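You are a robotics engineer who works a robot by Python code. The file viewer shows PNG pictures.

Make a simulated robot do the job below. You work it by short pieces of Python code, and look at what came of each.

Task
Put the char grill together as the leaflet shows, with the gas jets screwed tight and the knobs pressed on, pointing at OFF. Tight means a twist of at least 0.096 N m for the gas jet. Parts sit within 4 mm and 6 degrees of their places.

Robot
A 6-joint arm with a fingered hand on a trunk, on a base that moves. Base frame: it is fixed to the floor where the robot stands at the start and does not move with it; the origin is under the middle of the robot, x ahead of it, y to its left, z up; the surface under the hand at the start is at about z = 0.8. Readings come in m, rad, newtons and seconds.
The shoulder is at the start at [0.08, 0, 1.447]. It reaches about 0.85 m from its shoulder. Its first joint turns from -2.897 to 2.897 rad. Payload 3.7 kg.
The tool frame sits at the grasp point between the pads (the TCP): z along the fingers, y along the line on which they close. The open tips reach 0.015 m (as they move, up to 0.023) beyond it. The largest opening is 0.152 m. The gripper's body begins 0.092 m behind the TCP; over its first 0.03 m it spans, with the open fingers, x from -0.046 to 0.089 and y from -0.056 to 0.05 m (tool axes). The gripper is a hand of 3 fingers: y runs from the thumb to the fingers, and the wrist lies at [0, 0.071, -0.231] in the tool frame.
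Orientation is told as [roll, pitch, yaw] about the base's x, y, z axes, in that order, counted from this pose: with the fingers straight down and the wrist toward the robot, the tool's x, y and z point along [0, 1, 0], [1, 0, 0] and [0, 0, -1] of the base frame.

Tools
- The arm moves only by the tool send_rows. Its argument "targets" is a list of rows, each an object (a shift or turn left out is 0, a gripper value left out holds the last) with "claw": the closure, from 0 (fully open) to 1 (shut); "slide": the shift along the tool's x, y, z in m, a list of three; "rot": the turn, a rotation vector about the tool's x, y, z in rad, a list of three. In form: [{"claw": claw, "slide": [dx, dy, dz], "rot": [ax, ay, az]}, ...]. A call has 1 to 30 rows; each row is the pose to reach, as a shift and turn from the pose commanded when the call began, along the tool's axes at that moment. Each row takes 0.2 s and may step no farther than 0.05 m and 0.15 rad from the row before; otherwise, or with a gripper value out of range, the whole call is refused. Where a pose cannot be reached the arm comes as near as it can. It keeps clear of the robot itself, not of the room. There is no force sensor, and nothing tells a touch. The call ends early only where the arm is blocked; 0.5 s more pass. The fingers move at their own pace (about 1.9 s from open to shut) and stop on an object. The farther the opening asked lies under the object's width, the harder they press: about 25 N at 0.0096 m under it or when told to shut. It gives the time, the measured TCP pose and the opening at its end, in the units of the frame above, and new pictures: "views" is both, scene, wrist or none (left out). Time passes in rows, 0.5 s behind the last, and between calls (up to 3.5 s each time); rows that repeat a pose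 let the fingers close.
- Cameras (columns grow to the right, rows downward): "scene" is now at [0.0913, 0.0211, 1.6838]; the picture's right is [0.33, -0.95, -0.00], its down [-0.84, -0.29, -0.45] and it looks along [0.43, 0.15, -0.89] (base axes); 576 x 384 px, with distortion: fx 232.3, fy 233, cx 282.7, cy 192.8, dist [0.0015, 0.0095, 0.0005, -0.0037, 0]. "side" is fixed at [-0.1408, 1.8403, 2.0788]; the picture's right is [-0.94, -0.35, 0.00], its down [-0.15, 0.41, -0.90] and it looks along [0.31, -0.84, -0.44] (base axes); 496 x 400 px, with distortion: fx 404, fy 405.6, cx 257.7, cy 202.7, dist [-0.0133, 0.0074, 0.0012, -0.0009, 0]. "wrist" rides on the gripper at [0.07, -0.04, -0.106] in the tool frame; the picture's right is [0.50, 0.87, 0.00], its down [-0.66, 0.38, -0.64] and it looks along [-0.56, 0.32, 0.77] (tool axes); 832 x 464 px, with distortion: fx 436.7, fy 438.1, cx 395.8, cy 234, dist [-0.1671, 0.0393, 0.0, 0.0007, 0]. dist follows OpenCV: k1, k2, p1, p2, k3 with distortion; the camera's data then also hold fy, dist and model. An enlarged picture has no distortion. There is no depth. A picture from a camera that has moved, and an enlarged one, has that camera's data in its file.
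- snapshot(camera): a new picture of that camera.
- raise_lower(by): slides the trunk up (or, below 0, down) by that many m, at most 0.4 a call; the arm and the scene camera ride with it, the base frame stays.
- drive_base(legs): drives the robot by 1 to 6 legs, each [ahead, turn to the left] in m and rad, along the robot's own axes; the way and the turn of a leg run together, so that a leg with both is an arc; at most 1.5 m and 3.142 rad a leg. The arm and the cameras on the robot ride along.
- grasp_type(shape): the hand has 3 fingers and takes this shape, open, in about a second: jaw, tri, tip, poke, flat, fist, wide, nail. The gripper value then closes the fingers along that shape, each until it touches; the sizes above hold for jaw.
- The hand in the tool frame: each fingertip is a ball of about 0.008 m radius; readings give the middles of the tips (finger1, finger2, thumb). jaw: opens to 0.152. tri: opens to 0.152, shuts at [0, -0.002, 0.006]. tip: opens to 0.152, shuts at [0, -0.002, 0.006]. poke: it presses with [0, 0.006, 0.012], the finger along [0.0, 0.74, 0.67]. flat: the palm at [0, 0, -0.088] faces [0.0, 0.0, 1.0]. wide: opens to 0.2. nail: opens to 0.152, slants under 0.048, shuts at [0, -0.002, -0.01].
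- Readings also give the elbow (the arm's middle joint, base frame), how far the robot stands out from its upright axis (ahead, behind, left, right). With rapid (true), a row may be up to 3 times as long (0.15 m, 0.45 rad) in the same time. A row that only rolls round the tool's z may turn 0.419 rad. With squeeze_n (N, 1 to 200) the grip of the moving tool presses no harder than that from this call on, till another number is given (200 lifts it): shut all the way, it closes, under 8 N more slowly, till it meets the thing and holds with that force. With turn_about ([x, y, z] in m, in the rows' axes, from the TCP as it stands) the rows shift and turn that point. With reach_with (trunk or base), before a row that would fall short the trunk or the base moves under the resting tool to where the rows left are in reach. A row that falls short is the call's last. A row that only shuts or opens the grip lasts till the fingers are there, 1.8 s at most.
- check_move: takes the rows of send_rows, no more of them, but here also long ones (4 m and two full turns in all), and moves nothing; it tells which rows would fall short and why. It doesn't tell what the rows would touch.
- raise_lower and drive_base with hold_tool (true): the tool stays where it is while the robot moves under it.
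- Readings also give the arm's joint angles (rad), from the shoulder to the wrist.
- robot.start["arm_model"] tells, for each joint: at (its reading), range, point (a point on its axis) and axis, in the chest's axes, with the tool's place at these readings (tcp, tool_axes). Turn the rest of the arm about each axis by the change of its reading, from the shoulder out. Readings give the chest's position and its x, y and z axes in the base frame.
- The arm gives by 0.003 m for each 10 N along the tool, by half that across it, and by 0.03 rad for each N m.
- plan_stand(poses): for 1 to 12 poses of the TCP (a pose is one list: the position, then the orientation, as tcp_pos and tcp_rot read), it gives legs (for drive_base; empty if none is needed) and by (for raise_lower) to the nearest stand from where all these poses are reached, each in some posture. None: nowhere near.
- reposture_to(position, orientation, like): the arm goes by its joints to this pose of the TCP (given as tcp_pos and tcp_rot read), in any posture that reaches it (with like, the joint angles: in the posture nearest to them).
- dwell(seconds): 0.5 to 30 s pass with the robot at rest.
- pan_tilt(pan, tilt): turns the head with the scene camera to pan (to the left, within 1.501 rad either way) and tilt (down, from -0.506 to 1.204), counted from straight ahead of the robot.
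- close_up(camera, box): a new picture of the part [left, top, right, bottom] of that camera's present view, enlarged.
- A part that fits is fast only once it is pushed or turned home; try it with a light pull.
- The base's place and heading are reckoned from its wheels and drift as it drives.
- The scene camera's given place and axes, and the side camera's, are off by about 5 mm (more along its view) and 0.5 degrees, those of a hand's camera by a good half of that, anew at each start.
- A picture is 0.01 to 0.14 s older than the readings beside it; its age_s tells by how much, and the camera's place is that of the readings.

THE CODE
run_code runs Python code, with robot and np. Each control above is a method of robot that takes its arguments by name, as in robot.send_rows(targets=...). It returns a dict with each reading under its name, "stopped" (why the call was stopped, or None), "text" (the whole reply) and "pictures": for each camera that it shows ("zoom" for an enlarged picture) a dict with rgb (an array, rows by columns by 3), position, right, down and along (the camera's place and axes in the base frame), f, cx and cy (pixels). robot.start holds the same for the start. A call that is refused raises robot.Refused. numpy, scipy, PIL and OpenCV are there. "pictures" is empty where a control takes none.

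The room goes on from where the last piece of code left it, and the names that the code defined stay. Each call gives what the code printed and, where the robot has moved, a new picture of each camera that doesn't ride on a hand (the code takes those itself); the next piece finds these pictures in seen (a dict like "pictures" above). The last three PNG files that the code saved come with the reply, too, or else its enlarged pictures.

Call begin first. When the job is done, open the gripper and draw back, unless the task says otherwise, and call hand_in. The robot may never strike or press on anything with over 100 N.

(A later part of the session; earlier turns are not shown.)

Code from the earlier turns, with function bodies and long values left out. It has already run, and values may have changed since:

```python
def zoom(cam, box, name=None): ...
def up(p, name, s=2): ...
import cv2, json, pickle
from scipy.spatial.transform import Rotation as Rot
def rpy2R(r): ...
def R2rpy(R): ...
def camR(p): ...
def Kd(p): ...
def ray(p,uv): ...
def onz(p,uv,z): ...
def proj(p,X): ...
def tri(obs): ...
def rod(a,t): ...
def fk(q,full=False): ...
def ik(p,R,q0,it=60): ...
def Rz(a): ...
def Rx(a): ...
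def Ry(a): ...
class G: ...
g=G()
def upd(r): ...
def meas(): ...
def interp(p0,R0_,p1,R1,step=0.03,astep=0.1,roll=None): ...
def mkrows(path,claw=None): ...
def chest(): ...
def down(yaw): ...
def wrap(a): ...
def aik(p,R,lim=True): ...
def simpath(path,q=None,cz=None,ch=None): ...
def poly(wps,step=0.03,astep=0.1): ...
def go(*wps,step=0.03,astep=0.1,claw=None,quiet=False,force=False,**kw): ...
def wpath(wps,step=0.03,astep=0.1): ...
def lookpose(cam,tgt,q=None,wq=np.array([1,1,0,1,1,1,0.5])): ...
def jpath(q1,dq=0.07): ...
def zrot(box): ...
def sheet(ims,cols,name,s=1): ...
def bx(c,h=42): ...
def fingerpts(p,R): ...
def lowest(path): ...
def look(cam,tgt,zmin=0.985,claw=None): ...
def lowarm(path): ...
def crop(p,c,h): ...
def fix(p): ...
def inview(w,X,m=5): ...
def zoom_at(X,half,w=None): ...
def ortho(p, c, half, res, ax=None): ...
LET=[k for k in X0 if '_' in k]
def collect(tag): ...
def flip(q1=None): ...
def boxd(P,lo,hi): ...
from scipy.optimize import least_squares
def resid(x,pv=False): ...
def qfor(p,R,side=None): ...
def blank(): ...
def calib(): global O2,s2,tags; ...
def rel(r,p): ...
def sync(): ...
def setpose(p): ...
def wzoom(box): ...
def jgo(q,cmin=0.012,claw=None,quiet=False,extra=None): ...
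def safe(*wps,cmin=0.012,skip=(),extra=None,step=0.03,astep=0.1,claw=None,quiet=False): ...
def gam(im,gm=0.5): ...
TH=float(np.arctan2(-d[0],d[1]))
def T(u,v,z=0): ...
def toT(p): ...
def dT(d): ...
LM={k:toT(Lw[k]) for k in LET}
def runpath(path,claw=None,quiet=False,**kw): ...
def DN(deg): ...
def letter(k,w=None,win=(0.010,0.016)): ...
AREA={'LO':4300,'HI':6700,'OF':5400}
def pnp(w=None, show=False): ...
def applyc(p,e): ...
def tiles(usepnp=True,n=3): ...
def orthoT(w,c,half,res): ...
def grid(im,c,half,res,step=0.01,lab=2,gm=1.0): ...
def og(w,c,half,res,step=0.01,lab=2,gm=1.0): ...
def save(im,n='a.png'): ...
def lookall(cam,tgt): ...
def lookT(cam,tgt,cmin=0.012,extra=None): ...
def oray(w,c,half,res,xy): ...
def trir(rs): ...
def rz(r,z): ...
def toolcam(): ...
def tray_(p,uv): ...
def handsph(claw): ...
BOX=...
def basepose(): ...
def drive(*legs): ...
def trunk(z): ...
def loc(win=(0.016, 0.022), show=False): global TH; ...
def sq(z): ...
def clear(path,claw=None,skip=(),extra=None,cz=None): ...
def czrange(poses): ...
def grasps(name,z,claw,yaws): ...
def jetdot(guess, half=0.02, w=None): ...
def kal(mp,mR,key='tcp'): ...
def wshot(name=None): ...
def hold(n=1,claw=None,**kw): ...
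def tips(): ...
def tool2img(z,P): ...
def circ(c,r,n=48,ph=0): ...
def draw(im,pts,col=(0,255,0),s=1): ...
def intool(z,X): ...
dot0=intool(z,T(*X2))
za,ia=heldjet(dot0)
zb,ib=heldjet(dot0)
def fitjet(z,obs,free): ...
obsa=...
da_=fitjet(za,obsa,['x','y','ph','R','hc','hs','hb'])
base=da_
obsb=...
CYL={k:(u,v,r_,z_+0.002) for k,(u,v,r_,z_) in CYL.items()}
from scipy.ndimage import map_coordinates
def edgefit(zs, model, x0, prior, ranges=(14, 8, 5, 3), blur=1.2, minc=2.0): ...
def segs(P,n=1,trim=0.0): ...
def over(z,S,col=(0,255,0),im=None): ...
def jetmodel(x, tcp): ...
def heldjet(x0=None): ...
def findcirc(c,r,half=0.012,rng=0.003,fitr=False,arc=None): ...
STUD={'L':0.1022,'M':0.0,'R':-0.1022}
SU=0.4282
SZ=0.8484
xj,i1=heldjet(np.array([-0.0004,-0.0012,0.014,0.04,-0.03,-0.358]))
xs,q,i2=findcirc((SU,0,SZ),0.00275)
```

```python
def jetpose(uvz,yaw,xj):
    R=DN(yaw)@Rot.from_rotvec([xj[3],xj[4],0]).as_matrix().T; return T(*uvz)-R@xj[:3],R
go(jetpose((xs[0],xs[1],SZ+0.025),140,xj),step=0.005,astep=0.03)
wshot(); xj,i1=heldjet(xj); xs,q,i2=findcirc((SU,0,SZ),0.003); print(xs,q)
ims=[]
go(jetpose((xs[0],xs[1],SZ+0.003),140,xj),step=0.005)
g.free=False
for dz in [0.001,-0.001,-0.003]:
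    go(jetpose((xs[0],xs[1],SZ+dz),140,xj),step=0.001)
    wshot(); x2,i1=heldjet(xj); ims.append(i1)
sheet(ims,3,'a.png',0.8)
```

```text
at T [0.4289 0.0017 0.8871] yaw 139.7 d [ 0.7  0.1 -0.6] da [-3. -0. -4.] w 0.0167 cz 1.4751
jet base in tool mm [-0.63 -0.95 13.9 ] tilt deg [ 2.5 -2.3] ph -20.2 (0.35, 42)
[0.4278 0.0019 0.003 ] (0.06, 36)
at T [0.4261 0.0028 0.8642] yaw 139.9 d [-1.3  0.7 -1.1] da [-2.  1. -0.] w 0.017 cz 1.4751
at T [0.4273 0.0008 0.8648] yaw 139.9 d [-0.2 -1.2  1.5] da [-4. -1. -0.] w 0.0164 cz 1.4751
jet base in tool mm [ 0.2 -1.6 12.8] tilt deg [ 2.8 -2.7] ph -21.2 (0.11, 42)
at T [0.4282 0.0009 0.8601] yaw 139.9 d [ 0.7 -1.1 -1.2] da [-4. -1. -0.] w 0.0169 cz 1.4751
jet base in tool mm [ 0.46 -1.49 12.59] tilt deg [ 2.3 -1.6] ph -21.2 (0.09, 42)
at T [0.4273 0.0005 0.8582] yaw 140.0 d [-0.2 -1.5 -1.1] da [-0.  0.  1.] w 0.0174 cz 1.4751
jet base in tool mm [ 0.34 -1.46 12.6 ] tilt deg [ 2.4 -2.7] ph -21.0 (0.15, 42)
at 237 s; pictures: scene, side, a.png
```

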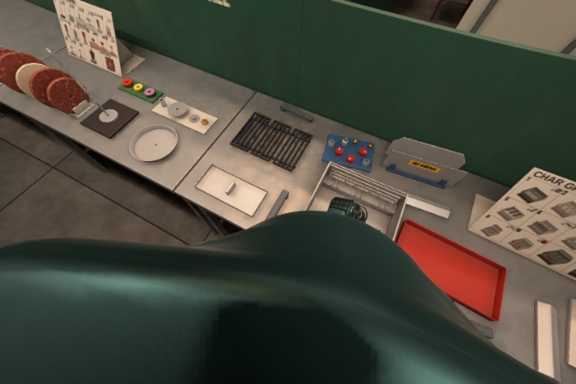

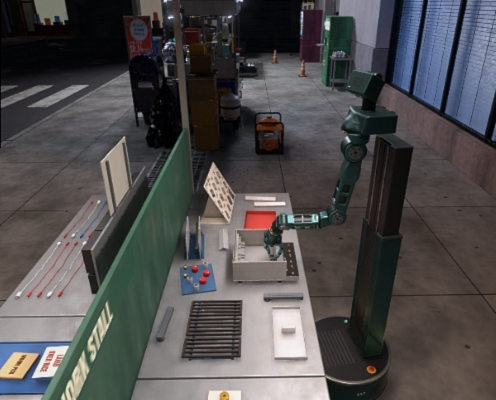

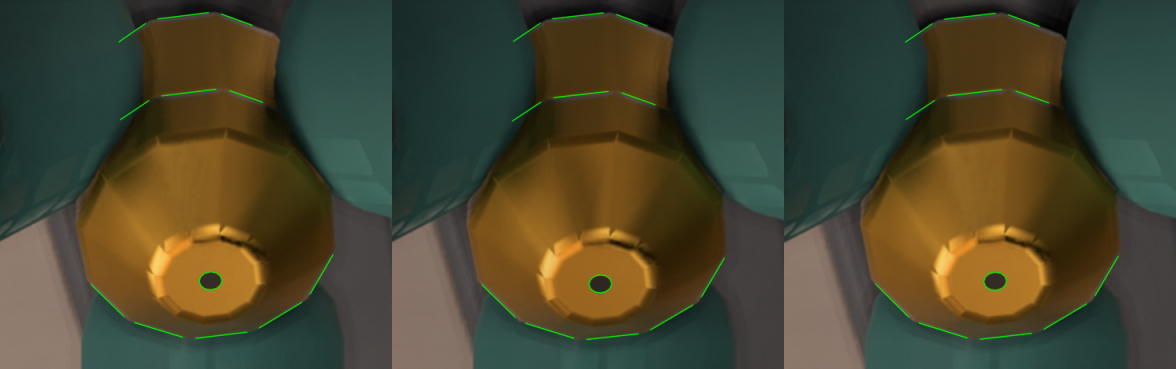

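```python
def lag(keys=None):
    # true minus commanded place of the hand, from the lettering (turn taken as commanded)
    fr=g.free; g.free=False; w=wshot(); g.free=fr
    g.cp,g.cR=g.p.copy(),g.R.copy(); w=setpose(w); rs=[];ks=[]
    for k in (keys or LET):
        if not inview(w,T(*LM[k]),15): continue
        X,a,im,z=letter(k,w)
        if X is not None and abs(a/AREA[k[:2]]-1)<0.1:
            v=X-z['position']; rs.append((T(*LM[k]),v/np.linalg.norm(v))); ks.append(k)
    if len(rs)<2: return None,ks
    o,e=trir(rs); return (dT(o-w['position'])*1000).round(2),ks
print(lag())
for dz in [-0.004,-0.005,-0.006,-0.007]:
    go(jetpose((xs[0],xs[1],SZ+dz),140,xj),step=0.001)
    l=lag(); print(dz,l)
    x2,i1=heldjet(xj)
save(g.w['rgb'])
```

```text
(array([ 0.31, -1.19, -1.68]), ['LO_M', 'OFF_L'])
at T [0.4273 0.0005 0.8581] yaw 139.9 d [-0.2 -1.5 -0.2] da [-3. -0. -0.] w 0.0174 cz 1.4752
-0.004 (array([ 0.37, -1.23, -0.67]), ['LO_M', 'OFF_L'])
jet base in tool mm [ 0.35 -1.43 12.54] tilt deg [ 2.4 -2.6] ph -21.1 (0.08, 42)
at T [0.4272 0.001  0.8579] yaw 139.9 d [-0.2 -1.1  0.6] da [-3. -0. -0.] w 0.0169 cz 1.4752
-0.005 (array([ 0.32, -0.85,  0.12]), ['LO_M', 'OFF_L'])
jet base in tool mm [ 0.59 -1.7  12.46] tilt deg [ 2.3 -2.6] ph -20.9 (0.09, 42)
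at T [0.4273 0.0007 0.8577] yaw 139.9 d [-0.2 -1.3  1.4] da [-3. -0. -0.] w 0.017 cz 1.4752
-0.006 (None, ['OFF_L'])
jet base in tool mm [ 0.52 -1.65 12.19] tilt deg [ 2.3 -2.7] ph -21.0 (0.12, 42)
at T [0.4276 0.0023 0.8581] yaw 139.9 d [0.1 0.3 2.8] da [-5. -2. -0.] w 0.0172 cz 1.4752
-0.007 (None, ['OFF_L'])
jet base in tool mm [ 0.68 -1.66 11.82] tilt deg [ 2.2 -2.6] ph -21.0 (0.07, 42)
at 240 s; pictures: scene, side, a.png
```

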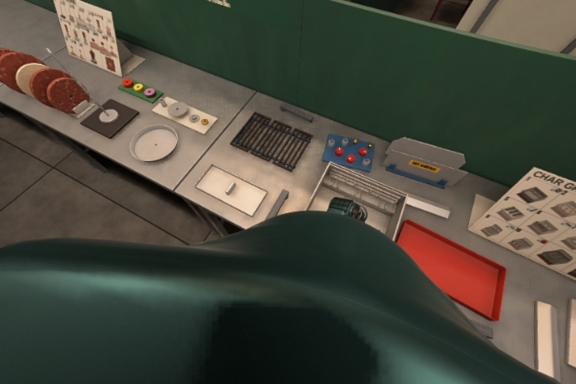

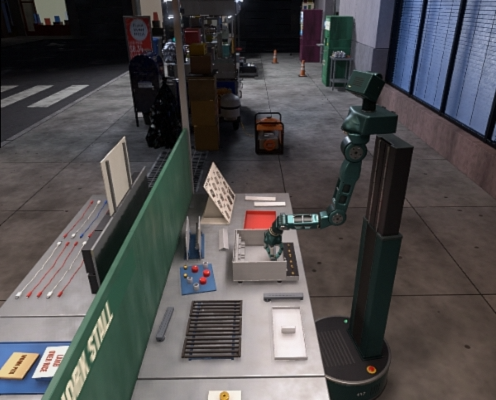

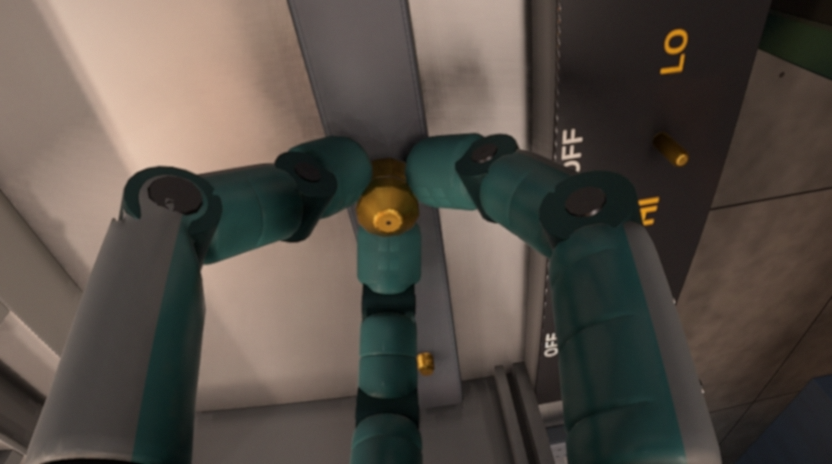

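```python
xj[:3]=[0.0004,-0.0015,0.0125]; xj[3:5]=np.radians([2.4,-2.6])
pb=toT(g.p+g.R@xj[:3]); print(pb)
def turnpath(uvz0,z1,y0,y1,xj,dy=6):
    n=int(np.ceil(abs(y1-y0)/dy)); return [jetpose((uvz0[0],uvz0[1],uvz0[2]+(z1-uvz0[2])*k/n),y0+(y1-y0)*k/n,xj) for k in range(1,n+1)]
path=turnpath(pb,pb[2],140,50,xj); print(simpath(path),clear(path,0.9,skip=('manif',)))
runpath(path); print(tips())
print(lag()); x2,i1=heldjet(xj); sheet([g.w['rgb'],i1],2,'a.png',0.8)
```

```text
[0.4276 0.0008 0.8428]
{'bad': [], 'marg': 0.17, 'elbowz': 1.137, 'jump': 0.12, 'q': array([ 0.21,  0.35,  0.  ,  1.06, -0.5 , -1.84, -0.96])} (0.0228, 'panel', (2, 6))
at T [0.4287 0.0018 0.8572] yaw 50.3 d [-0.2  0.9  1.9] da [-2.  2.  6.] w 0.0158 cz 1.4756
tips [[12.7, 7.8, 7.1], [-12.8, 8.4, 5.2], [-0.5, -15.1, 5.2]] circle c [-0.2  0. ] r 15.1 w 15.8
(None, [])
jet base in tool mm [ 0.83 -1.16 11.56] tilt deg [ 2.2 -2.7] ph -24.5 (0.09, 42)
at 244 s; pictures: scene, side, a.png
```

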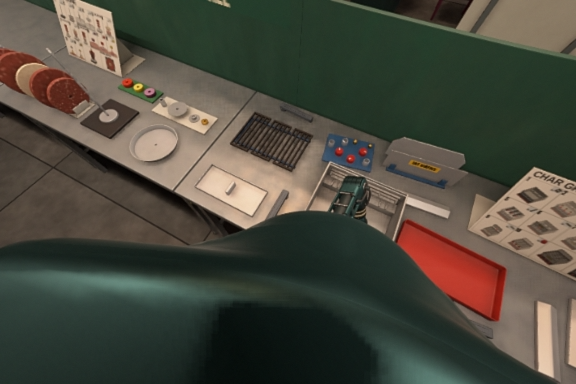

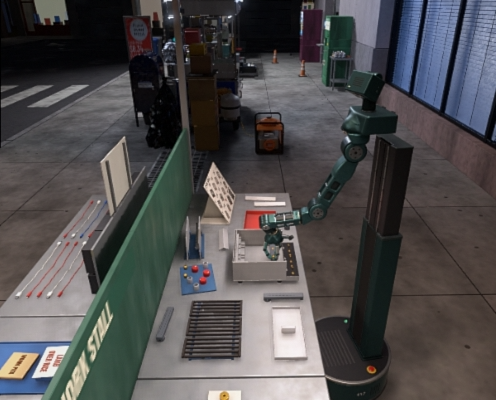

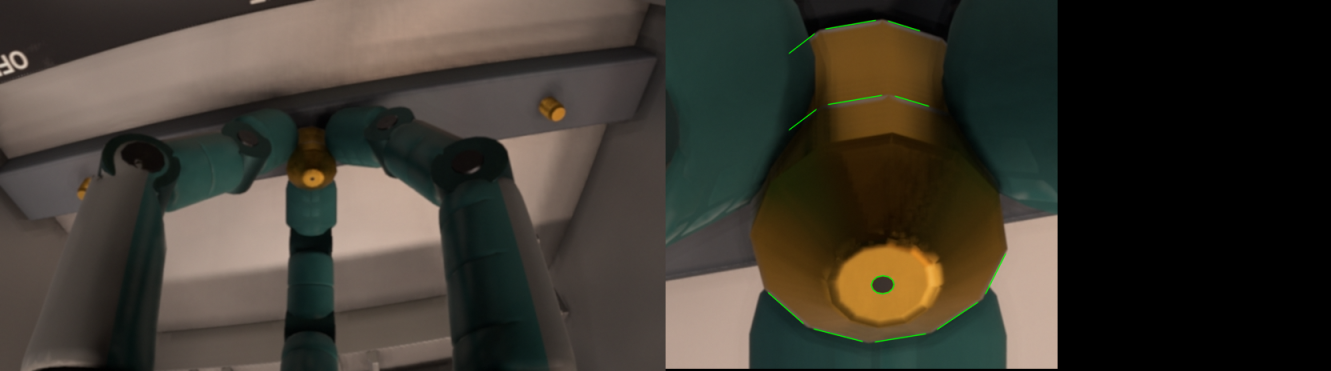

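```python
go((g.p+[0,0,0.002],None),step=0.001,quiet=True)
hold(3,0.8); g.free=True; print(tips())
go((T(0.4278,0.001,0.865),DN(50)),step=0.003,astep=0.03,quiet=True)
go((None,DN(140)),astep=0.14)
def jetstate(k,zb=0.845,usepnp=True,ph=None):
    # fit the jet standing on its stud; gives base centre (table axes) and phase of its corners
    w=wshot(); e=pnp(w) if usepnp else None
    z=applyc(zoom_at(T(SU,STUD[k],zb+0.01),0.016),e)
    X=T(SU,STUD[k],zb+0.0211); im,P=ortho(z,X,0.008,0.00005); f=im.astype('f4'); gr=f[...,0]-f[...,2]
    a=cv2.GaussianBlur(gr,(0,0),7); ring=np.zeros((101,101),'f4'); cv2.circle(ring,(50,50),36,1,22); ring/=ring.sum()
    s=cv2.filter2D(gr,-1,ring)-a; ys,xs_=np.unravel_index(s.argmax(),s.shape)
    o=toT(z['position']); v=toT(P[ys,xs_])-o; v/=np.linalg.norm(v)
    t=(np.array([SU,STUD[k]])-o[:2])@v[:2]/(v[:2]@v[:2]); D=o+v*t
    tcp=z['tcp']; xb=tcp[1].T@(T(*(D-[0,0,0.02112]))-tcp[0]); best=None
    Rup=Rot.from_matrix(tcp[1].T@down(R2rpy(tcp[1])[2])).as_rotvec()
    for p0 in np.radians([-40,-32.5,-25,-17.5]):
        x,q=edgefit(z,lambda x:jetmodel(x,tcp),np.r_[xb,Rup[:2],p0],[0.0003,0.0003,0.0003,0.03,0.03,0.3],ranges=(10,5,3))
        if best is None or q[0]<best[1][0]: best=(x,q)
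    x,q=best; yaw=np.degrees(wrap(R2rpy(tcp[1])[2]-TH)); az=(yaw+90-np.degrees(x[5]))%30
    print('jet',k,'gap over manifold %.2f mm'%((D[2]-0.02112-0.8385)*1000),'side miss',((D[:2]-[SU,STUD[k]])*1000).round(2),'tilt',np.degrees(x[3:5]-Rup[:2]).round(1),'corner az %.1f'%az,q)
    return D[2]-0.02112,az,over(z,jetmodel(x,tcp))[:,170:660]
zb,az,i1=jetstate('M'); sheet([g.w['rgb'],i1],2,'a.png',0.8)
```

```text
tips [[20.0, 12.1, 6.2], [-20.2, 12.0, 5.7], [-0.3, -23.9, 6.3]] circle c [-0.1 -0.3] r 23.6 w 30.2
at T [0.4272 0.0027 0.8658] yaw 140.3 d [-0.5  1.3  0.5] da [-1.  1.  6.] w 0.0303 cz 1.4756
pnp n 2 rms 0.001 shift [-0.1 -0.7  0.2] rot [-0.   0.1 -8.5]
jet M gap over manifold 6.23 mm side miss [ 0.21 -0.05] tilt [ 0.4 -0.3] corner az 13.6 (0.41, 43)
at 250 s; pictures: scene, side, a.png
```

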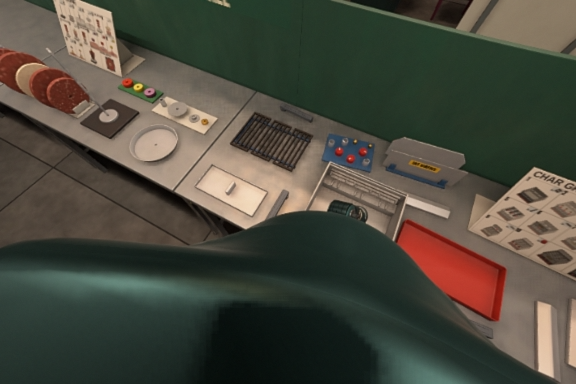

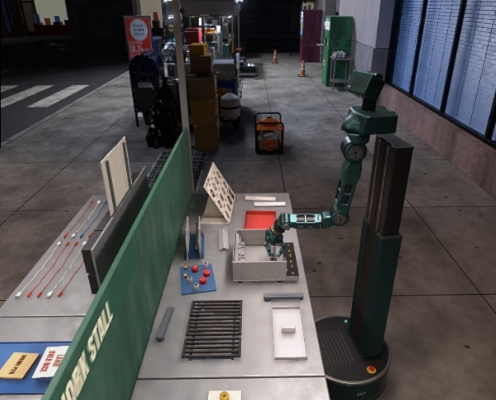

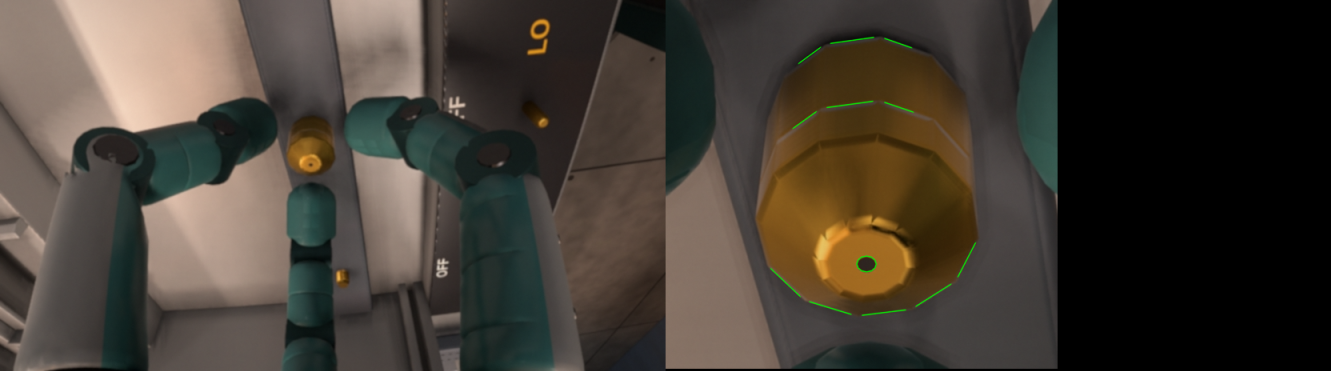

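```python
def stroke(k,zb,y0,y1,ctr,sq=7,push=0.001,sink=0.0005,oc=0.8,back=True):
    zt=zb+0.0175
    go((T(ctr[0],ctr[1],zt),DN(y0)),step=0.004,astep=0.14,quiet=True)
    g.free=False
    hold(2,1.0,squeeze_n=sq); t0=tips()
    n=int(np.ceil(abs(y1-y0)/6))
    path=[(T(ctr[0],ctr[1],zt-push-sink*i/n),DN(y0+(y1-y0)*i/n)) for i in range(0,n+1)]
    runpath(path,quiet=True); d=g.dp.copy(); t1=tips()
    hold(3,oc); g.free=True
    if back: go((T(ctr[0],ctr[1],0.865),DN(y0)),step=0.004,astep=0.14,quiet=True)
    print(' stroke',t0[t0.index('circle'):],'|',t1[t1.index('circle'):],'d',(d*1000).round(1))
for i in range(3):
    stroke('M',zb,140,60,(0.4281,0.0007))
    zb,az,i1=jetstate('M',zb)
sheet([g.w['rgb'],i1],2,'a.png',0.8)
```

```text
stroke circle c [-0.8  0.2] r 15.7 w 14.2 | circle c [0.4 1.7] r 15.6 w 13.2 d [-1.6 -0.5 -0.2]
pnp n 2 rms 0.001 shift [-0.1 -2.  -0.3] rot [-0.4 -0.  -3.5]
jet M gap over manifold 5.49 mm side miss [-0.07  0.01] tilt [ 0.  -0.6] corner az 29.4 (0.29, 43)
 stroke circle c [-2.3  1.7] r 15.8 w 15.3 | circle c [-1.5  1.2] r 15.2 w 13.8 d [-1.9 -0.1 -0.5]
pnp n 2 rms 0.001 shift [ 0.  -1.5 -0.4] rot [-0.4 -0.  -1.4]
jet M gap over manifold 5.01 mm side miss [-0.05  0.01] tilt [ 0.4 -0.5] corner az 9.4 (0.45, 43)
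 stroke circle c [-0.5  0.4] r 16.0 w 12.3 | circle c [-0.1  1.2] r 15.2 w 12.2 d [ 0.5 -0.4 -0.6]
pnp n 2 rms 0.001 shift [ 0.7 -1.1  0.3] rot [ 0.2  0.  -1.8]
jet M gap over manifold 5.29 mm side miss [ 0.23 -0.05] tilt [ 0.2 -0.2] corner az 23.6 (0.5, 43)
at 278 s; pictures: scene, side, a.png
```

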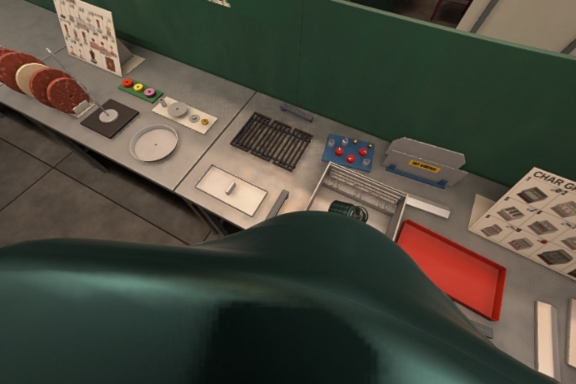

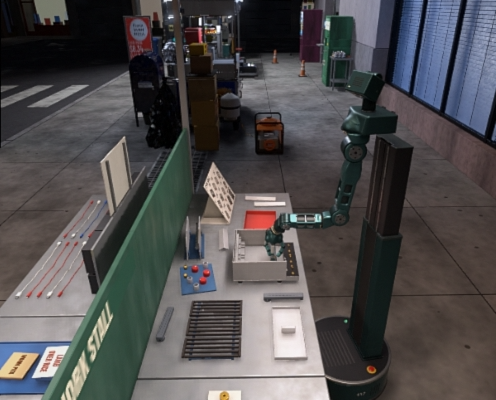

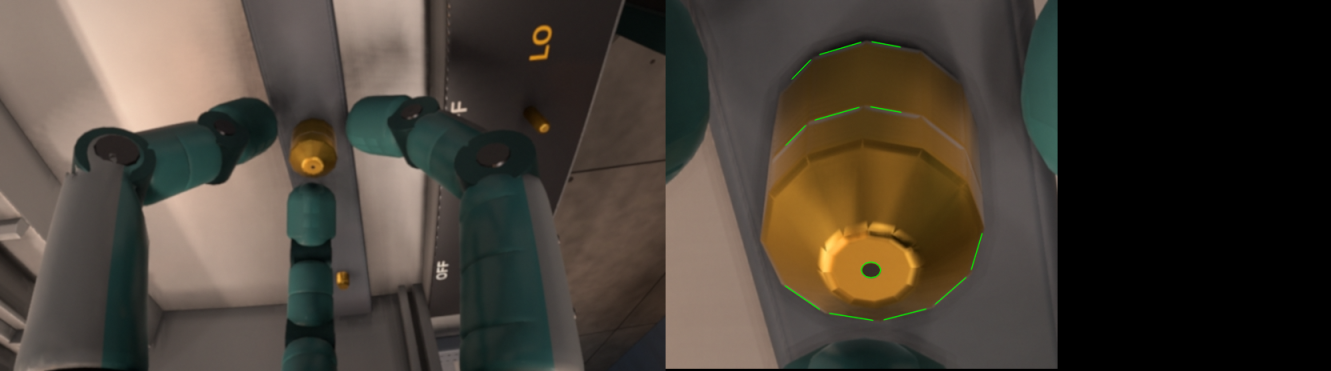

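```python
for i in range(5):
    stroke('M',zb,150,50,(0.4281,0.0008),sink=0.0004)
    go((None,DN(140)),quiet=True)
    zb,az,i1=jetstate('M',zb)
sheet([g.w['rgb'],i1],2,'a.png',0.8)
```

```text
stroke circle c [-1.4  0.7] r 15.1 w 12.4 | circle c [-0.7  1.1] r 15.5 w 12.9 d [-0.9  0.3 -1.1]
pnp n 2 rms 0.001 shift [ 0.8 -1.6 -0.3] rot [-0.2 -0.1  4. ]
jet M gap over manifold 4.66 mm side miss [ 0.12 -0.02] tilt [ 0.  -0.4] corner az 15.8 (0.42, 43)
 stroke circle c [-0.8  1.2] r 15.3 w 12.9 | circle c [-0.6  1. ] r 15.1 w 13.7 d [-0.4  1.2  0.2]
pnp n 2 rms 0.001 shift [ 0.2 -1.3 -0.7] rot [-0.5 -0.1  3.7]
jet M gap over manifold 4.32 mm side miss [ 0.22 -0.05] tilt [-0.4 -0.1] corner az 9.7 (0.35, 43)
 stroke circle c [-0.8  0.5] r 15.2 w 12.3 | circle c [-0.5  1.3] r 15.2 w 13.4 d [-1.  -0.1 -1.2]
pnp n 2 rms 0.001 shift [ 0.7 -1.7 -0.6] rot [-0.4 -0.1  4.2]
jet M gap over manifold 4.02 mm side miss [ 0.12 -0.02] tilt [-0.  -0.4] corner az 0.7 (0.28, 43)
 stroke circle c [-1.6  1.9] r 16.0 w 14.9 | circle c [-0.5  0.9] r 15.2 w 15.6 d [-2.1  0.6  0.2]
pnp n 2 rms 0.000 shift [ 0.1 -1.  -0.2] rot [-0.1 -0.   1.5]
jet M gap over manifold 3.84 mm side miss [ 0.05 -0.01] tilt [ 0.8 -0.5] corner az 22.8 (0.51, 43)
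 stroke circle c [-0.7 -0.7] r 15.3 w 16.6 | circle c [-0.7 -0.1] r 15.0 w 17.0 d [-1.4  2.4  0.6]
pnp: too few 1
jet M gap over manifold 6.14 mm side miss [ 0.18 -0.04] tilt [1.  0.1] corner az 14.2 (0.38, 43)
at 336 s; pictures: scene, side, a.png
```

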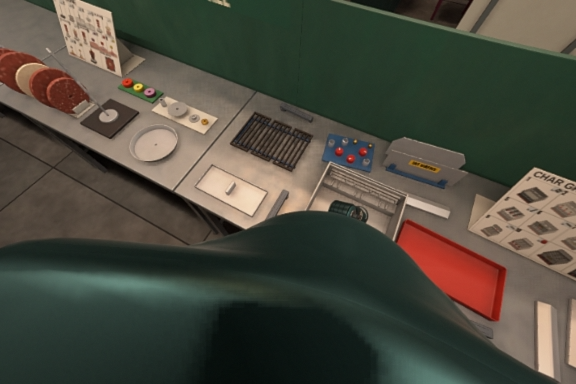

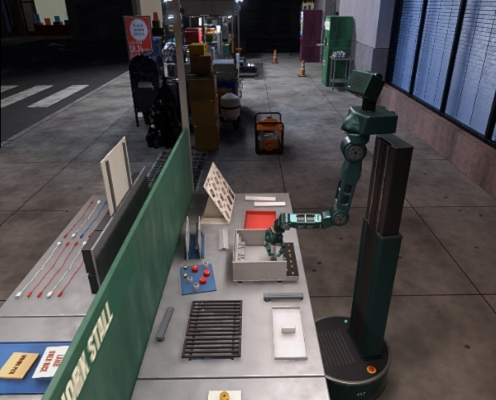

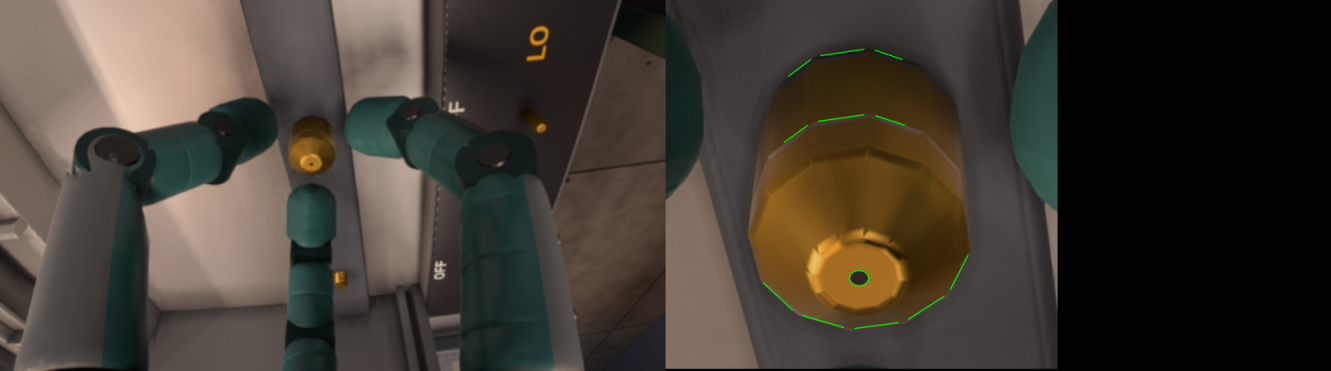

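```python
import time
t0=time.time()
zb=0.842
def mview():
    go((T(0.4281,0.0008,0.878),DN(150)),quiet=True); go((T(0.415,-0.005,0.88),DN(150)),quiet=True)
def mback(): go((T(0.4281,0.0008,0.878),DN(150)),quiet=True)
for i in range(6):
    stroke('M',zb,150,50,(0.4281,0.0008),sink=0.0004); zb-=0.0003
    if i%3==2:
        mview(); zb2,az,i1=jetstate('M',zb); mback()
sheet([g.w['rgb'],i1],2,'a.png',0.8); print(time.time()-t0)
```

```text
stroke circle c [-2.6  0.4] r 15.6 w 14.4 | circle c [-1.9  1.3] r 15.2 w 13.9 d [-1.4  1.3 -0.2]
 stroke circle c [-0.4  0.5] r 15.5 w 11.1 | circle c [0.  1.6] r 15.4 w 11.2 d [-1.9  0.5  0.4]
 stroke circle c [-0.  -0.3] r 15.8 w 13.6 | circle c [ 1.2 -0. ] r 16.1 w 13.6 d [ 0.9 -0.1 -0.7]
pnp n 3 rms 0.009 shift [-0.7 -0.2  0.7] rot [0.7 0.  3. ]
jet M gap over manifold 2.78 mm side miss [ 0.3  -0.06] tilt [0.3 0.2] corner az 22.6 (0.46, 39)
 stroke circle c [-0.4 -0.3] r 15.9 w 16.5 | circle c [0.1 0.6] r 15.1 w 15.0 d [ 0.8  1.6 -0.1]
 stroke circle c [0.2 0.5] r 15.7 w 15.8 | circle c [-0.3  0.7] r 15.1 w 16.4 d [-0.1  0.5 -0.3]
 stroke circle c [-1.   0.1] r 15.5 w 13.6 | circle c [0.9 1.5] r 14.8 w 12.5 d [-0.8 -0.5 -0.7]
pnp n 3 rms 0.012 shift [-0.8 -1.7  0.5] rot [ 0.6 -0.6 -0.4]
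jet M gap over manifold 2.55 mm side miss [ 0.1  -0.02] tilt [0.3 0.1] corner az 16.1 (0.4, 31)
63.51038718223572
at 408 s; pictures: scene, side, a.png
```

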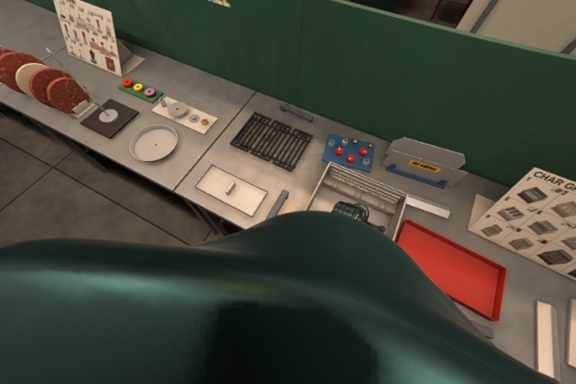

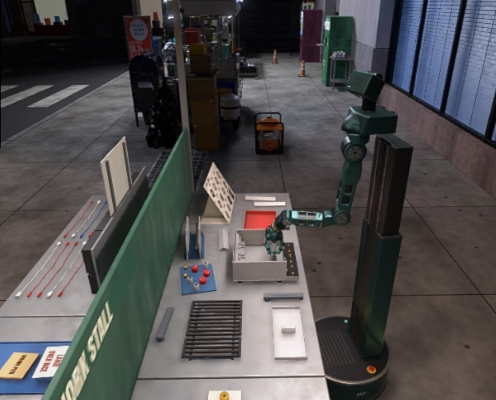

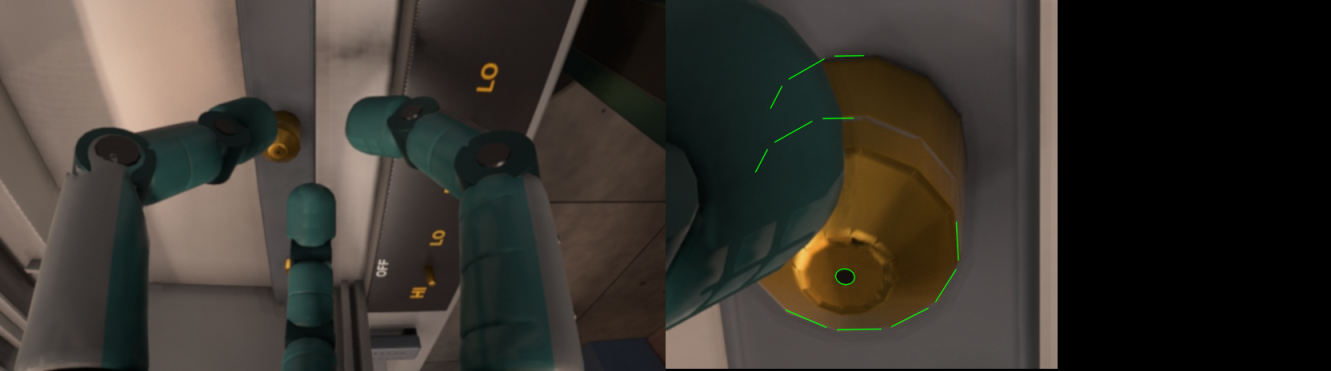

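```python
go((T(0.4281,0.0008,0.866),DN(150)),quiet=True,step=0.005)
_,az,i1=jetstate('M',zb); zb=0.8405
for i in range(8):
    stroke('M',zb,150,45,(0.4281,0.0008),sink=0.0004); zb=max(0.8388,zb-0.0003)
    _,az2,i1=jetstate('M',zb); dz=(az-az2)%30; az=az2; print('   turned (mod 30) %.1f'%dz)
    if dz<4 or dz>27: break
sheet([g.w['rgb'],i1],2,'a.png',0.8)
```

```text
pnp n 3 rms 0.015 shift [ 0.7 -1.5  1.2] rot [ 0.4  1.1 -0.7]
jet M gap over manifold 2.42 mm side miss [ 0.06 -0.  ] tilt [ 0.  -0.4] corner az 20.5 (0.16, 43)
 stroke circle c [-1.6  1.3] r 15.7 w 12.4 | circle c [1.2 1.4] r 15.2 w 12.3 d [-1.5 -0.  -1. ]
pnp n 3 rms 0.011 shift [ 0.5 -1.4  0.6] rot [-0.7 -0.4  0.5]
jet M gap over manifold 2.33 mm side miss [ 0.06 -0.  ] tilt [-0.1 -0.4] corner az 18.7 (0.16, 43)
   turned (mod 30) 1.8
at 421 s; pictures: scene, side, a.png
```

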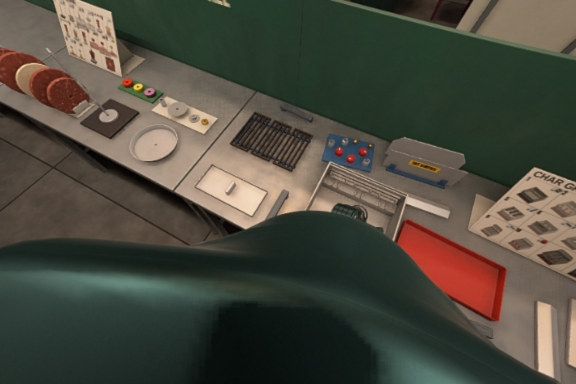

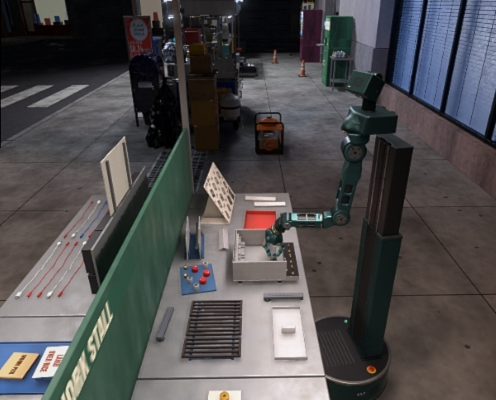

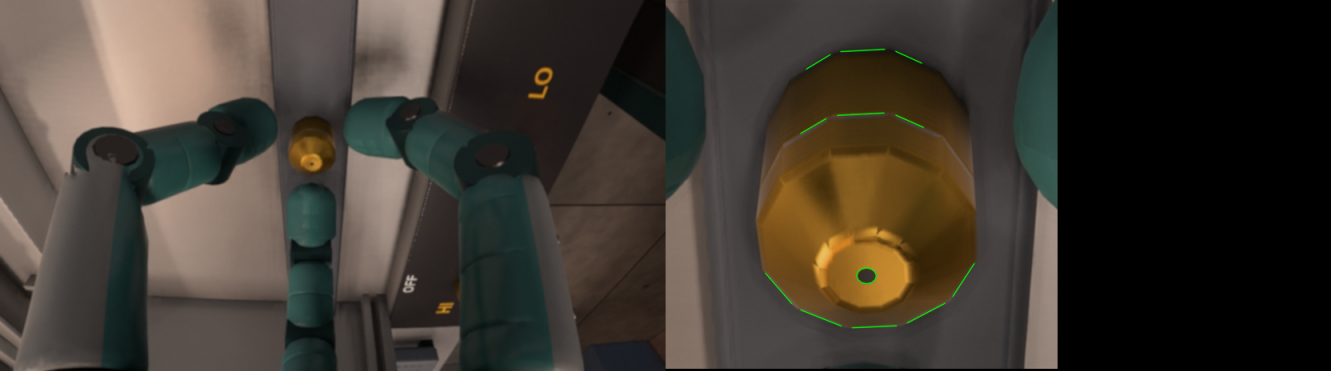

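```python
def jetaz(k,zb,x0=None,az0=None):
    w=wshot(); z=zoom_at(T(SU,STUD[k],zb+0.01),0.016); tcp=z['tcp']
    X=T(SU,STUD[k],zb+0.0211); im,P=ortho(z,X,0.008,0.00005); f=im.astype('f4'); gr=f[...,0]-f[...,2]
    a=cv2.GaussianBlur(gr,(0,0),7); ring=np.zeros((101,101),'f4'); cv2.circle(ring,(50,50),36,1,22); ring/=ring.sum()
    s=cv2.filter2D(gr,-1,ring)-a; ys,xs_=np.unravel_index(s.argmax(),s.shape)
    xb=tcp[1].T@(P[ys,xs_]-[0,0,0.02112]-tcp[0]); Rup=Rot.from_matrix(tcp[1].T@down(R2rpy(tcp[1])[2])).as_rotvec(); best=None
    for p0 in np.radians([-40,-32.5,-25,-17.5]):
        x,q=edgefit(z,lambda x:jetmodel(x,tcp),np.r_[xb,Rup[:2],p0],[0.0005,0.0005,0.0005,0.03,0.03,0.3],ranges=(10,5,3))
        if best is None or q[0]<best[1][0]: best=(x,q)
    x,q=best; yaw=np.degrees(wrap(R2rpy(g.R)[2]-TH))
    return round((yaw+90-np.degrees(x[5]))%30,1),q[0],over(z,jetmodel(x,tcp))[:,170:660]
def testturn(k,zb,y0,ys,ctr,sq):
    zt=zb+0.0175
    go((T(ctr[0],ctr[1],zt),DN(y0)),step=0.004,astep=0.14,quiet=True)
    out=[('open',jetaz(k,zb)[:2])]; g.free=False
    hold(2,1.0,squeeze_n=sq); out.append(('shut',jetaz(k,zb)[:2])); t=tips()
    for y in ys:
        go((T(ctr[0],ctr[1],zt),DN(y)),astep=0.04,quiet=True); a=jetaz(k,zb); out.append((y,a[:2]))
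    hold(3,0.8); g.free=True; out.append(('open',jetaz(k,zb)[:2]))
    print([(n,float(a),b) for n,(a,b) in out],t[t.index('circle'):]); return a[2]
save(testturn('M',0.840,150,[145,140,135,130],(0.4281,0.0008),7))
```

```text
[('open', 18.9, 0.11), ('shut', 19.0, 0.36), (145, 18.2, 0.32), (140, 17.4, 0.31), (135, 17.8, 0.31), (130, 18.4, 0.35), ('open', 18.6, 0.34)] circle c [-0.5  0.4] r 15.6 w 15.1
at 428 s; pictures: scene, side, a.png
```

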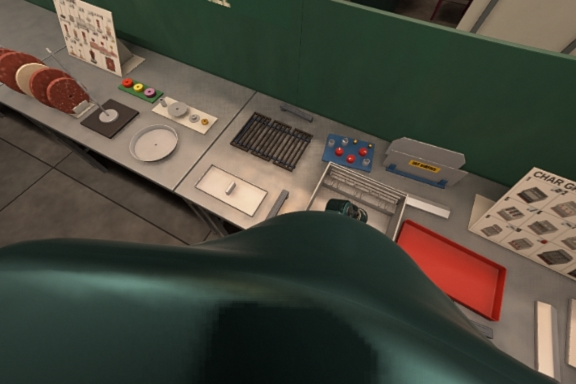

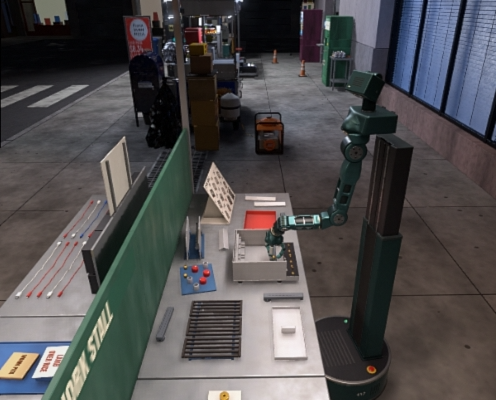

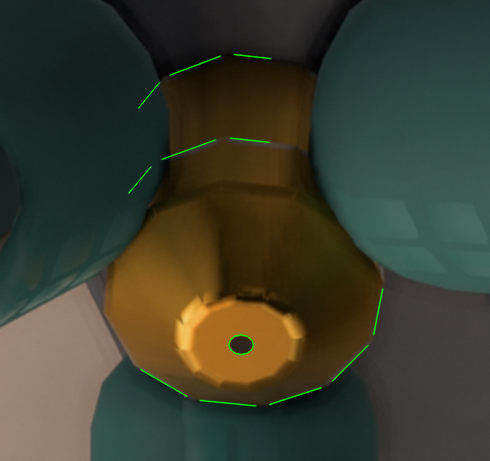

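```python
def trueyaw():
    # heading of the camera from the manifold's two long edges, in mrad against the commanded pose
    fr=g.free; g.free=False; w=wshot(); g.free=fr; g.cp,g.cR=g.p.copy(),g.R.copy(); setpose(w)
    A=[];B=[]
    for k in LET:
        if not inview(w,T(*LM[k]),12): continue
        X,a,im,z=letter(k,w)
        if X is not None and abs(a/AREA[k[:2]]-1)<0.1: A.append(LM[k][:2]);B.append(toT(X)[:2])
    if len(A)<2: return None
    A,B=np.array(A),np.array(B); a,b=A-A.mean(0),B-B.mean(0)
    return round(-1000*np.arctan2((a[:,0]*b[:,1]-a[:,1]*b[:,0]).sum(),(a*b).sum()),1),len(A),((A-B).mean(0)*1000).round(2)
def testturn(k,zb,y0,ys,ctr,sq,yawm=True):
    zt=zb+0.0175
    go((T(ctr[0],ctr[1],zt),DN(y0)),step=0.004,astep=0.14,quiet=True)
    out=[('open',jetaz(k,zb)[:2])]; g.free=False
    hold(3,1.0,squeeze_n=sq); out.append(('shut',jetaz(k,zb)[:2])); t=tips()
    for y in ys:
        go((T(ctr[0],ctr[1],zt),DN(y)),astep=0.04,quiet=True); a=jetaz(k,zb); out.append((y,a[:2]))
    if yawm: print('loaded',trueyaw(),g.r['tcp_rot'])
    hold(3,0.8); 
    if yawm: print('free',trueyaw(),g.r['tcp_rot'])
    g.free=True; out.append(('open',jetaz(k,zb)[:2]))
    print([(n,float(a),b) for n,(a,b) in out],t[t.index('circle'):]); return a[2]
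save(testturn('M',0.840,160,[155,150,145],(0.4281,0.0008),14))
```

```text
loaded (np.float64(8.4), 2, array([ 0.26, -2.42])) [0.001, 0.0, 2.914]
free (np.float64(-0.2), 2, array([-0.19, -0.68])) [0.002, -0.001, 2.907]
[('open', 18.6, 0.13), ('shut', 20.2, 0.67), (155, 20.2, 0.38), (150, 16.5, 0.37), (145, 13.9, 0.3), ('open', 14.3, 0.09)] circle c [-1.4  0.9] r 14.6 w 14.1
at 437 s; pictures: scene, side, a.png
```

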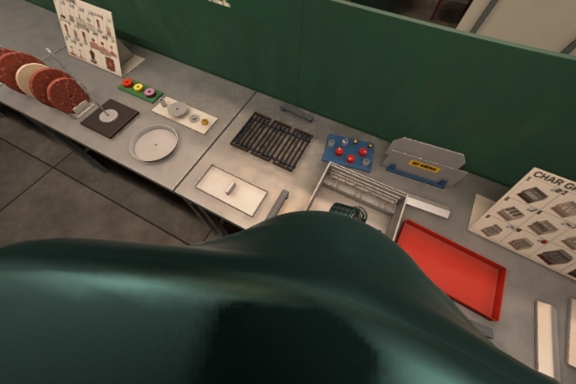

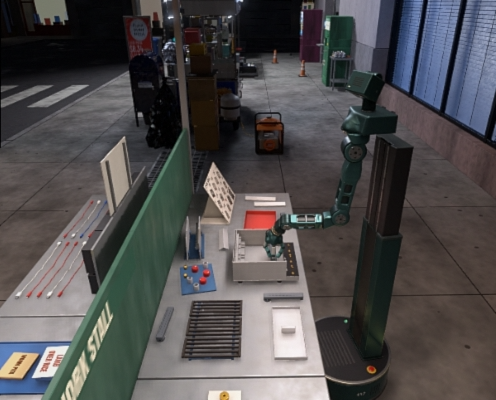

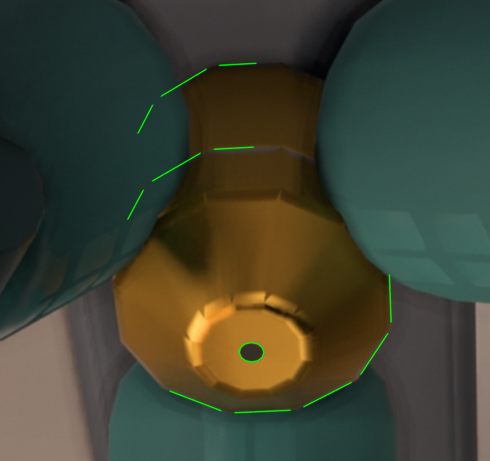

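```python
save(testturn('M',0.840,160,[153,149,145,141,137,133],(0.4281,0.0012),14))
save(testturn('M',0.840,160,[153,149,145,141],(0.4281,0.0012),14))
```

```text
loaded (np.float64(11.0), 2, array([-0.27, -1.55])) [-0.006, 0.001, 2.702]
free None [-0.004, 0.004, 2.697]
[('open', 14.4, 0.13), ('shut', 13.7, 0.35), (153, 14.9, 0.42), (149, 14.4, 0.37), (145, 11.0, 0.36), (141, 10.1, 0.43), (137, 10.8, 0.45), (133, 9.7, 0.34), ('open', 10.5, 0.18)] circle c [-0.6 -0.3] r 15.3 w 13.5
loaded (np.float64(10.4), 2, array([-0.36, -1.56])) [-0.002, 0.0, 2.842]
free (np.float64(0.5), 2, array([ 0.2 , -0.74])) [-0.001, 0.0, 2.834]
[('open', 11.3, 0.17), ('shut', 10.9, 0.46), (153, 10.9, 0.33), (149, 10.9, 0.39), (145, 10.6, 0.37), (141, 11.2, 0.49), ('open', 11.0, 0.09)] circle c [-1.4 -0.4] r 15.1 w 13.7
at 454 s; pictures: scene, side, a.png
```

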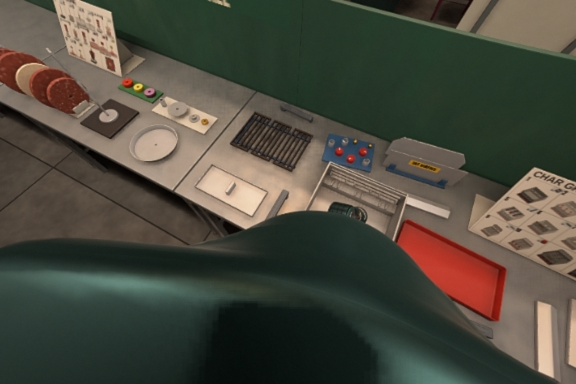

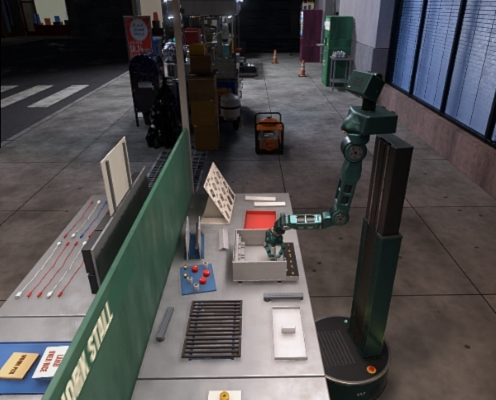

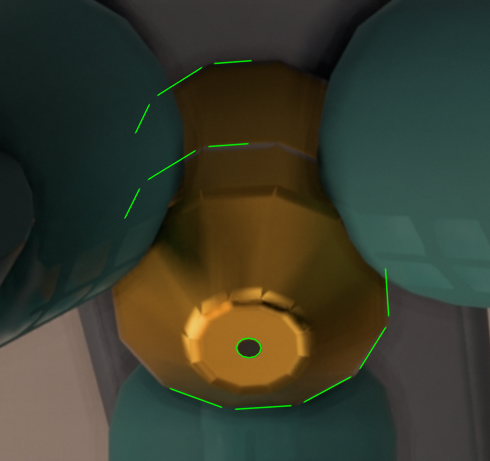

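```python
CYL['jM']=(SU,0,0.0095,0.862)
go((T(0.4281,0.001,0.90),None),step=0.01,quiet=True); safe((T(0.44,0.0,1.03),DN(130)))
for sh in ['flat','poke','fist']:
    upd(robot.grasp_type(shape=sh)); ims=[]
    for cl in [0,0.4,0.7]:
        hold(5,cl,squeeze_n=10); print(sh,cl,tips())
        if sh=='flat': ims.append(wshot()['rgb']); ims.append(zoom('side',[250,180,310,240])['rgb'])
    if sh=='flat': sheet(ims,2,'a.png',0.55)
upd(robot.grasp_type(shape='jaw')); g.claw=0
```

```text
at T [ 0.4397 -0.0001  1.0301] yaw 130.0 d [-0.3 -0.1  0.1] da [ 3. -4. -1.] w 0.031 cz 1.4762
flat 0 tips [[16.4, 9.0, 16.0], [-16.0, 9.2, 15.5], [0.8, 35.1, -10.9]] circle c [ 0.2 17.1] r 18.0 w 0.2
flat 0.4 tips [[16.4, 9.0, 16.0], [-16.0, 9.2, 15.5], [0.8, 35.1, -10.9]] circle c [ 0.2 17.1] r 18.0 w 0.2
flat 0.7 tips [[16.4, 9.0, 16.0], [-16.0, 9.2, 15.5], [0.8, 35.1, -10.9]] circle c [ 0.2 17.1] r 18.0 w 0.2
poke 0 tips [[17.0, 9.7, -33.6], [-16.7, 10.2, -34.1], [-0.1, 0.0, 6.3]] circle c [ 0.3 19.2] r 19.2 w 0.2
poke 0.4 tips [[17.0, 9.7, -33.6], [-16.7, 10.2, -34.1], [-0.1, 0.0, 6.3]] circle c [ 0.3 19.2] r 19.2 w 0.2
poke 0.7 tips [[17.0, 9.7, -33.6], [-16.7, 10.2, -34.1], [-0.1, 0.0, 6.3]] circle c [ 0.3 19.2] r 19.2 w 0.2
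fist 0 tips [[-10.1, -6.9, -19.5], [2.3, -1.0, -5.0], [0.6, 18.7, -37.0]] circle c [-9.5  7.9] r 14.8 w 0.2
fist 0.4 tips [[-11.0, -6.0, -21.0], [3.0, -2.1, -6.0], [-0.2, 20.2, -33.4]] circle c [-7.3  7.8] r 14.3 w 0.2
fist 0.7 tips [[-11.0, -6.3, -21.9], [2.9, -2.1, -7.1], [0.0, 20.1, -37.3]] circle c [-7.7  7.8] r 14.5 w 0.2
at 501 s; pictures: scene, side, a.png
```

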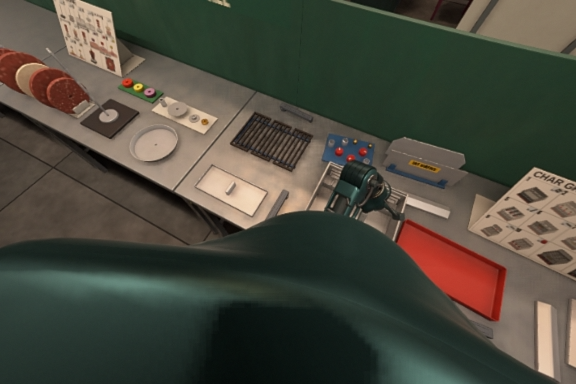

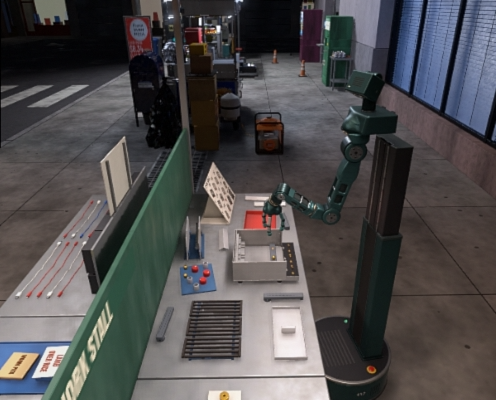

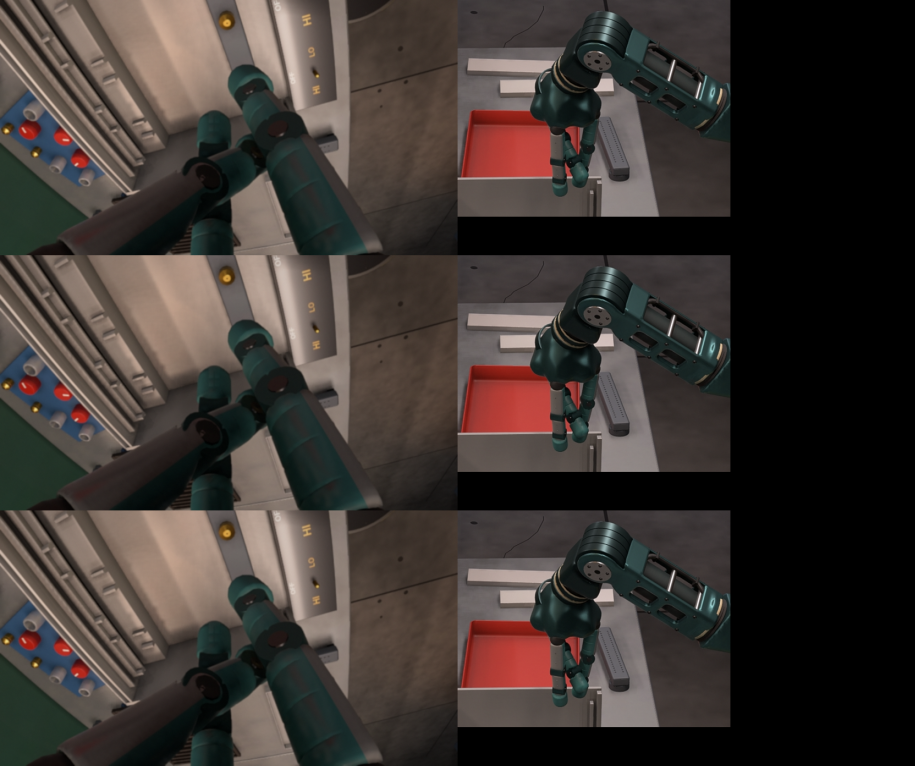

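```python
ok=False
for cam in [(0.20,-0.17,0.94),(0.18,-0.2,0.95),(0.2,0.17,0.95),(0.22,-0.15,0.97),(0.2,-0.2,1.0)]:
    try:
        jgo(qfor(T(0.30,-0.25,1.03),DN(110))) if not ok and cam[1]<0 and abs(toT(g.p)[1]+0.25)>0.01 else None
        lookT(cam,(SU,0,0.845)); ok=True; break
    except RuntimeError as e: print(cam,str(e)[:200])
w=wshot(); e=pnp(); z=applyc(zoom_at(T(SU,0,0.847),0.016),e); im=z['rgb'].copy()
for h in (0.8385,): draw(im,proj(z,circ(T(SU,0,h),0.0094)))
sheet([w['rgb'],im],1,'a.png')
```

```text
at T [ 0.2981 -0.2474  1.0285] yaw 110.1 d [-2.   2.6 -1.7] da [1. 3. 2.] w 0.1514 cz 1.4762
at T [ 0.2984 -0.0938  0.893 ] yaw 60.5 d [ 0.8 -2.5 -0.8] da [ 4.  3. -0.] w 0.1514 cz 1.4763
pnp n 6 rms 0.014 shift [ 1.2 -2.1  0.6] rot [2.3 0.8 0.8]
at 507 s; pictures: scene, side, a.png
```

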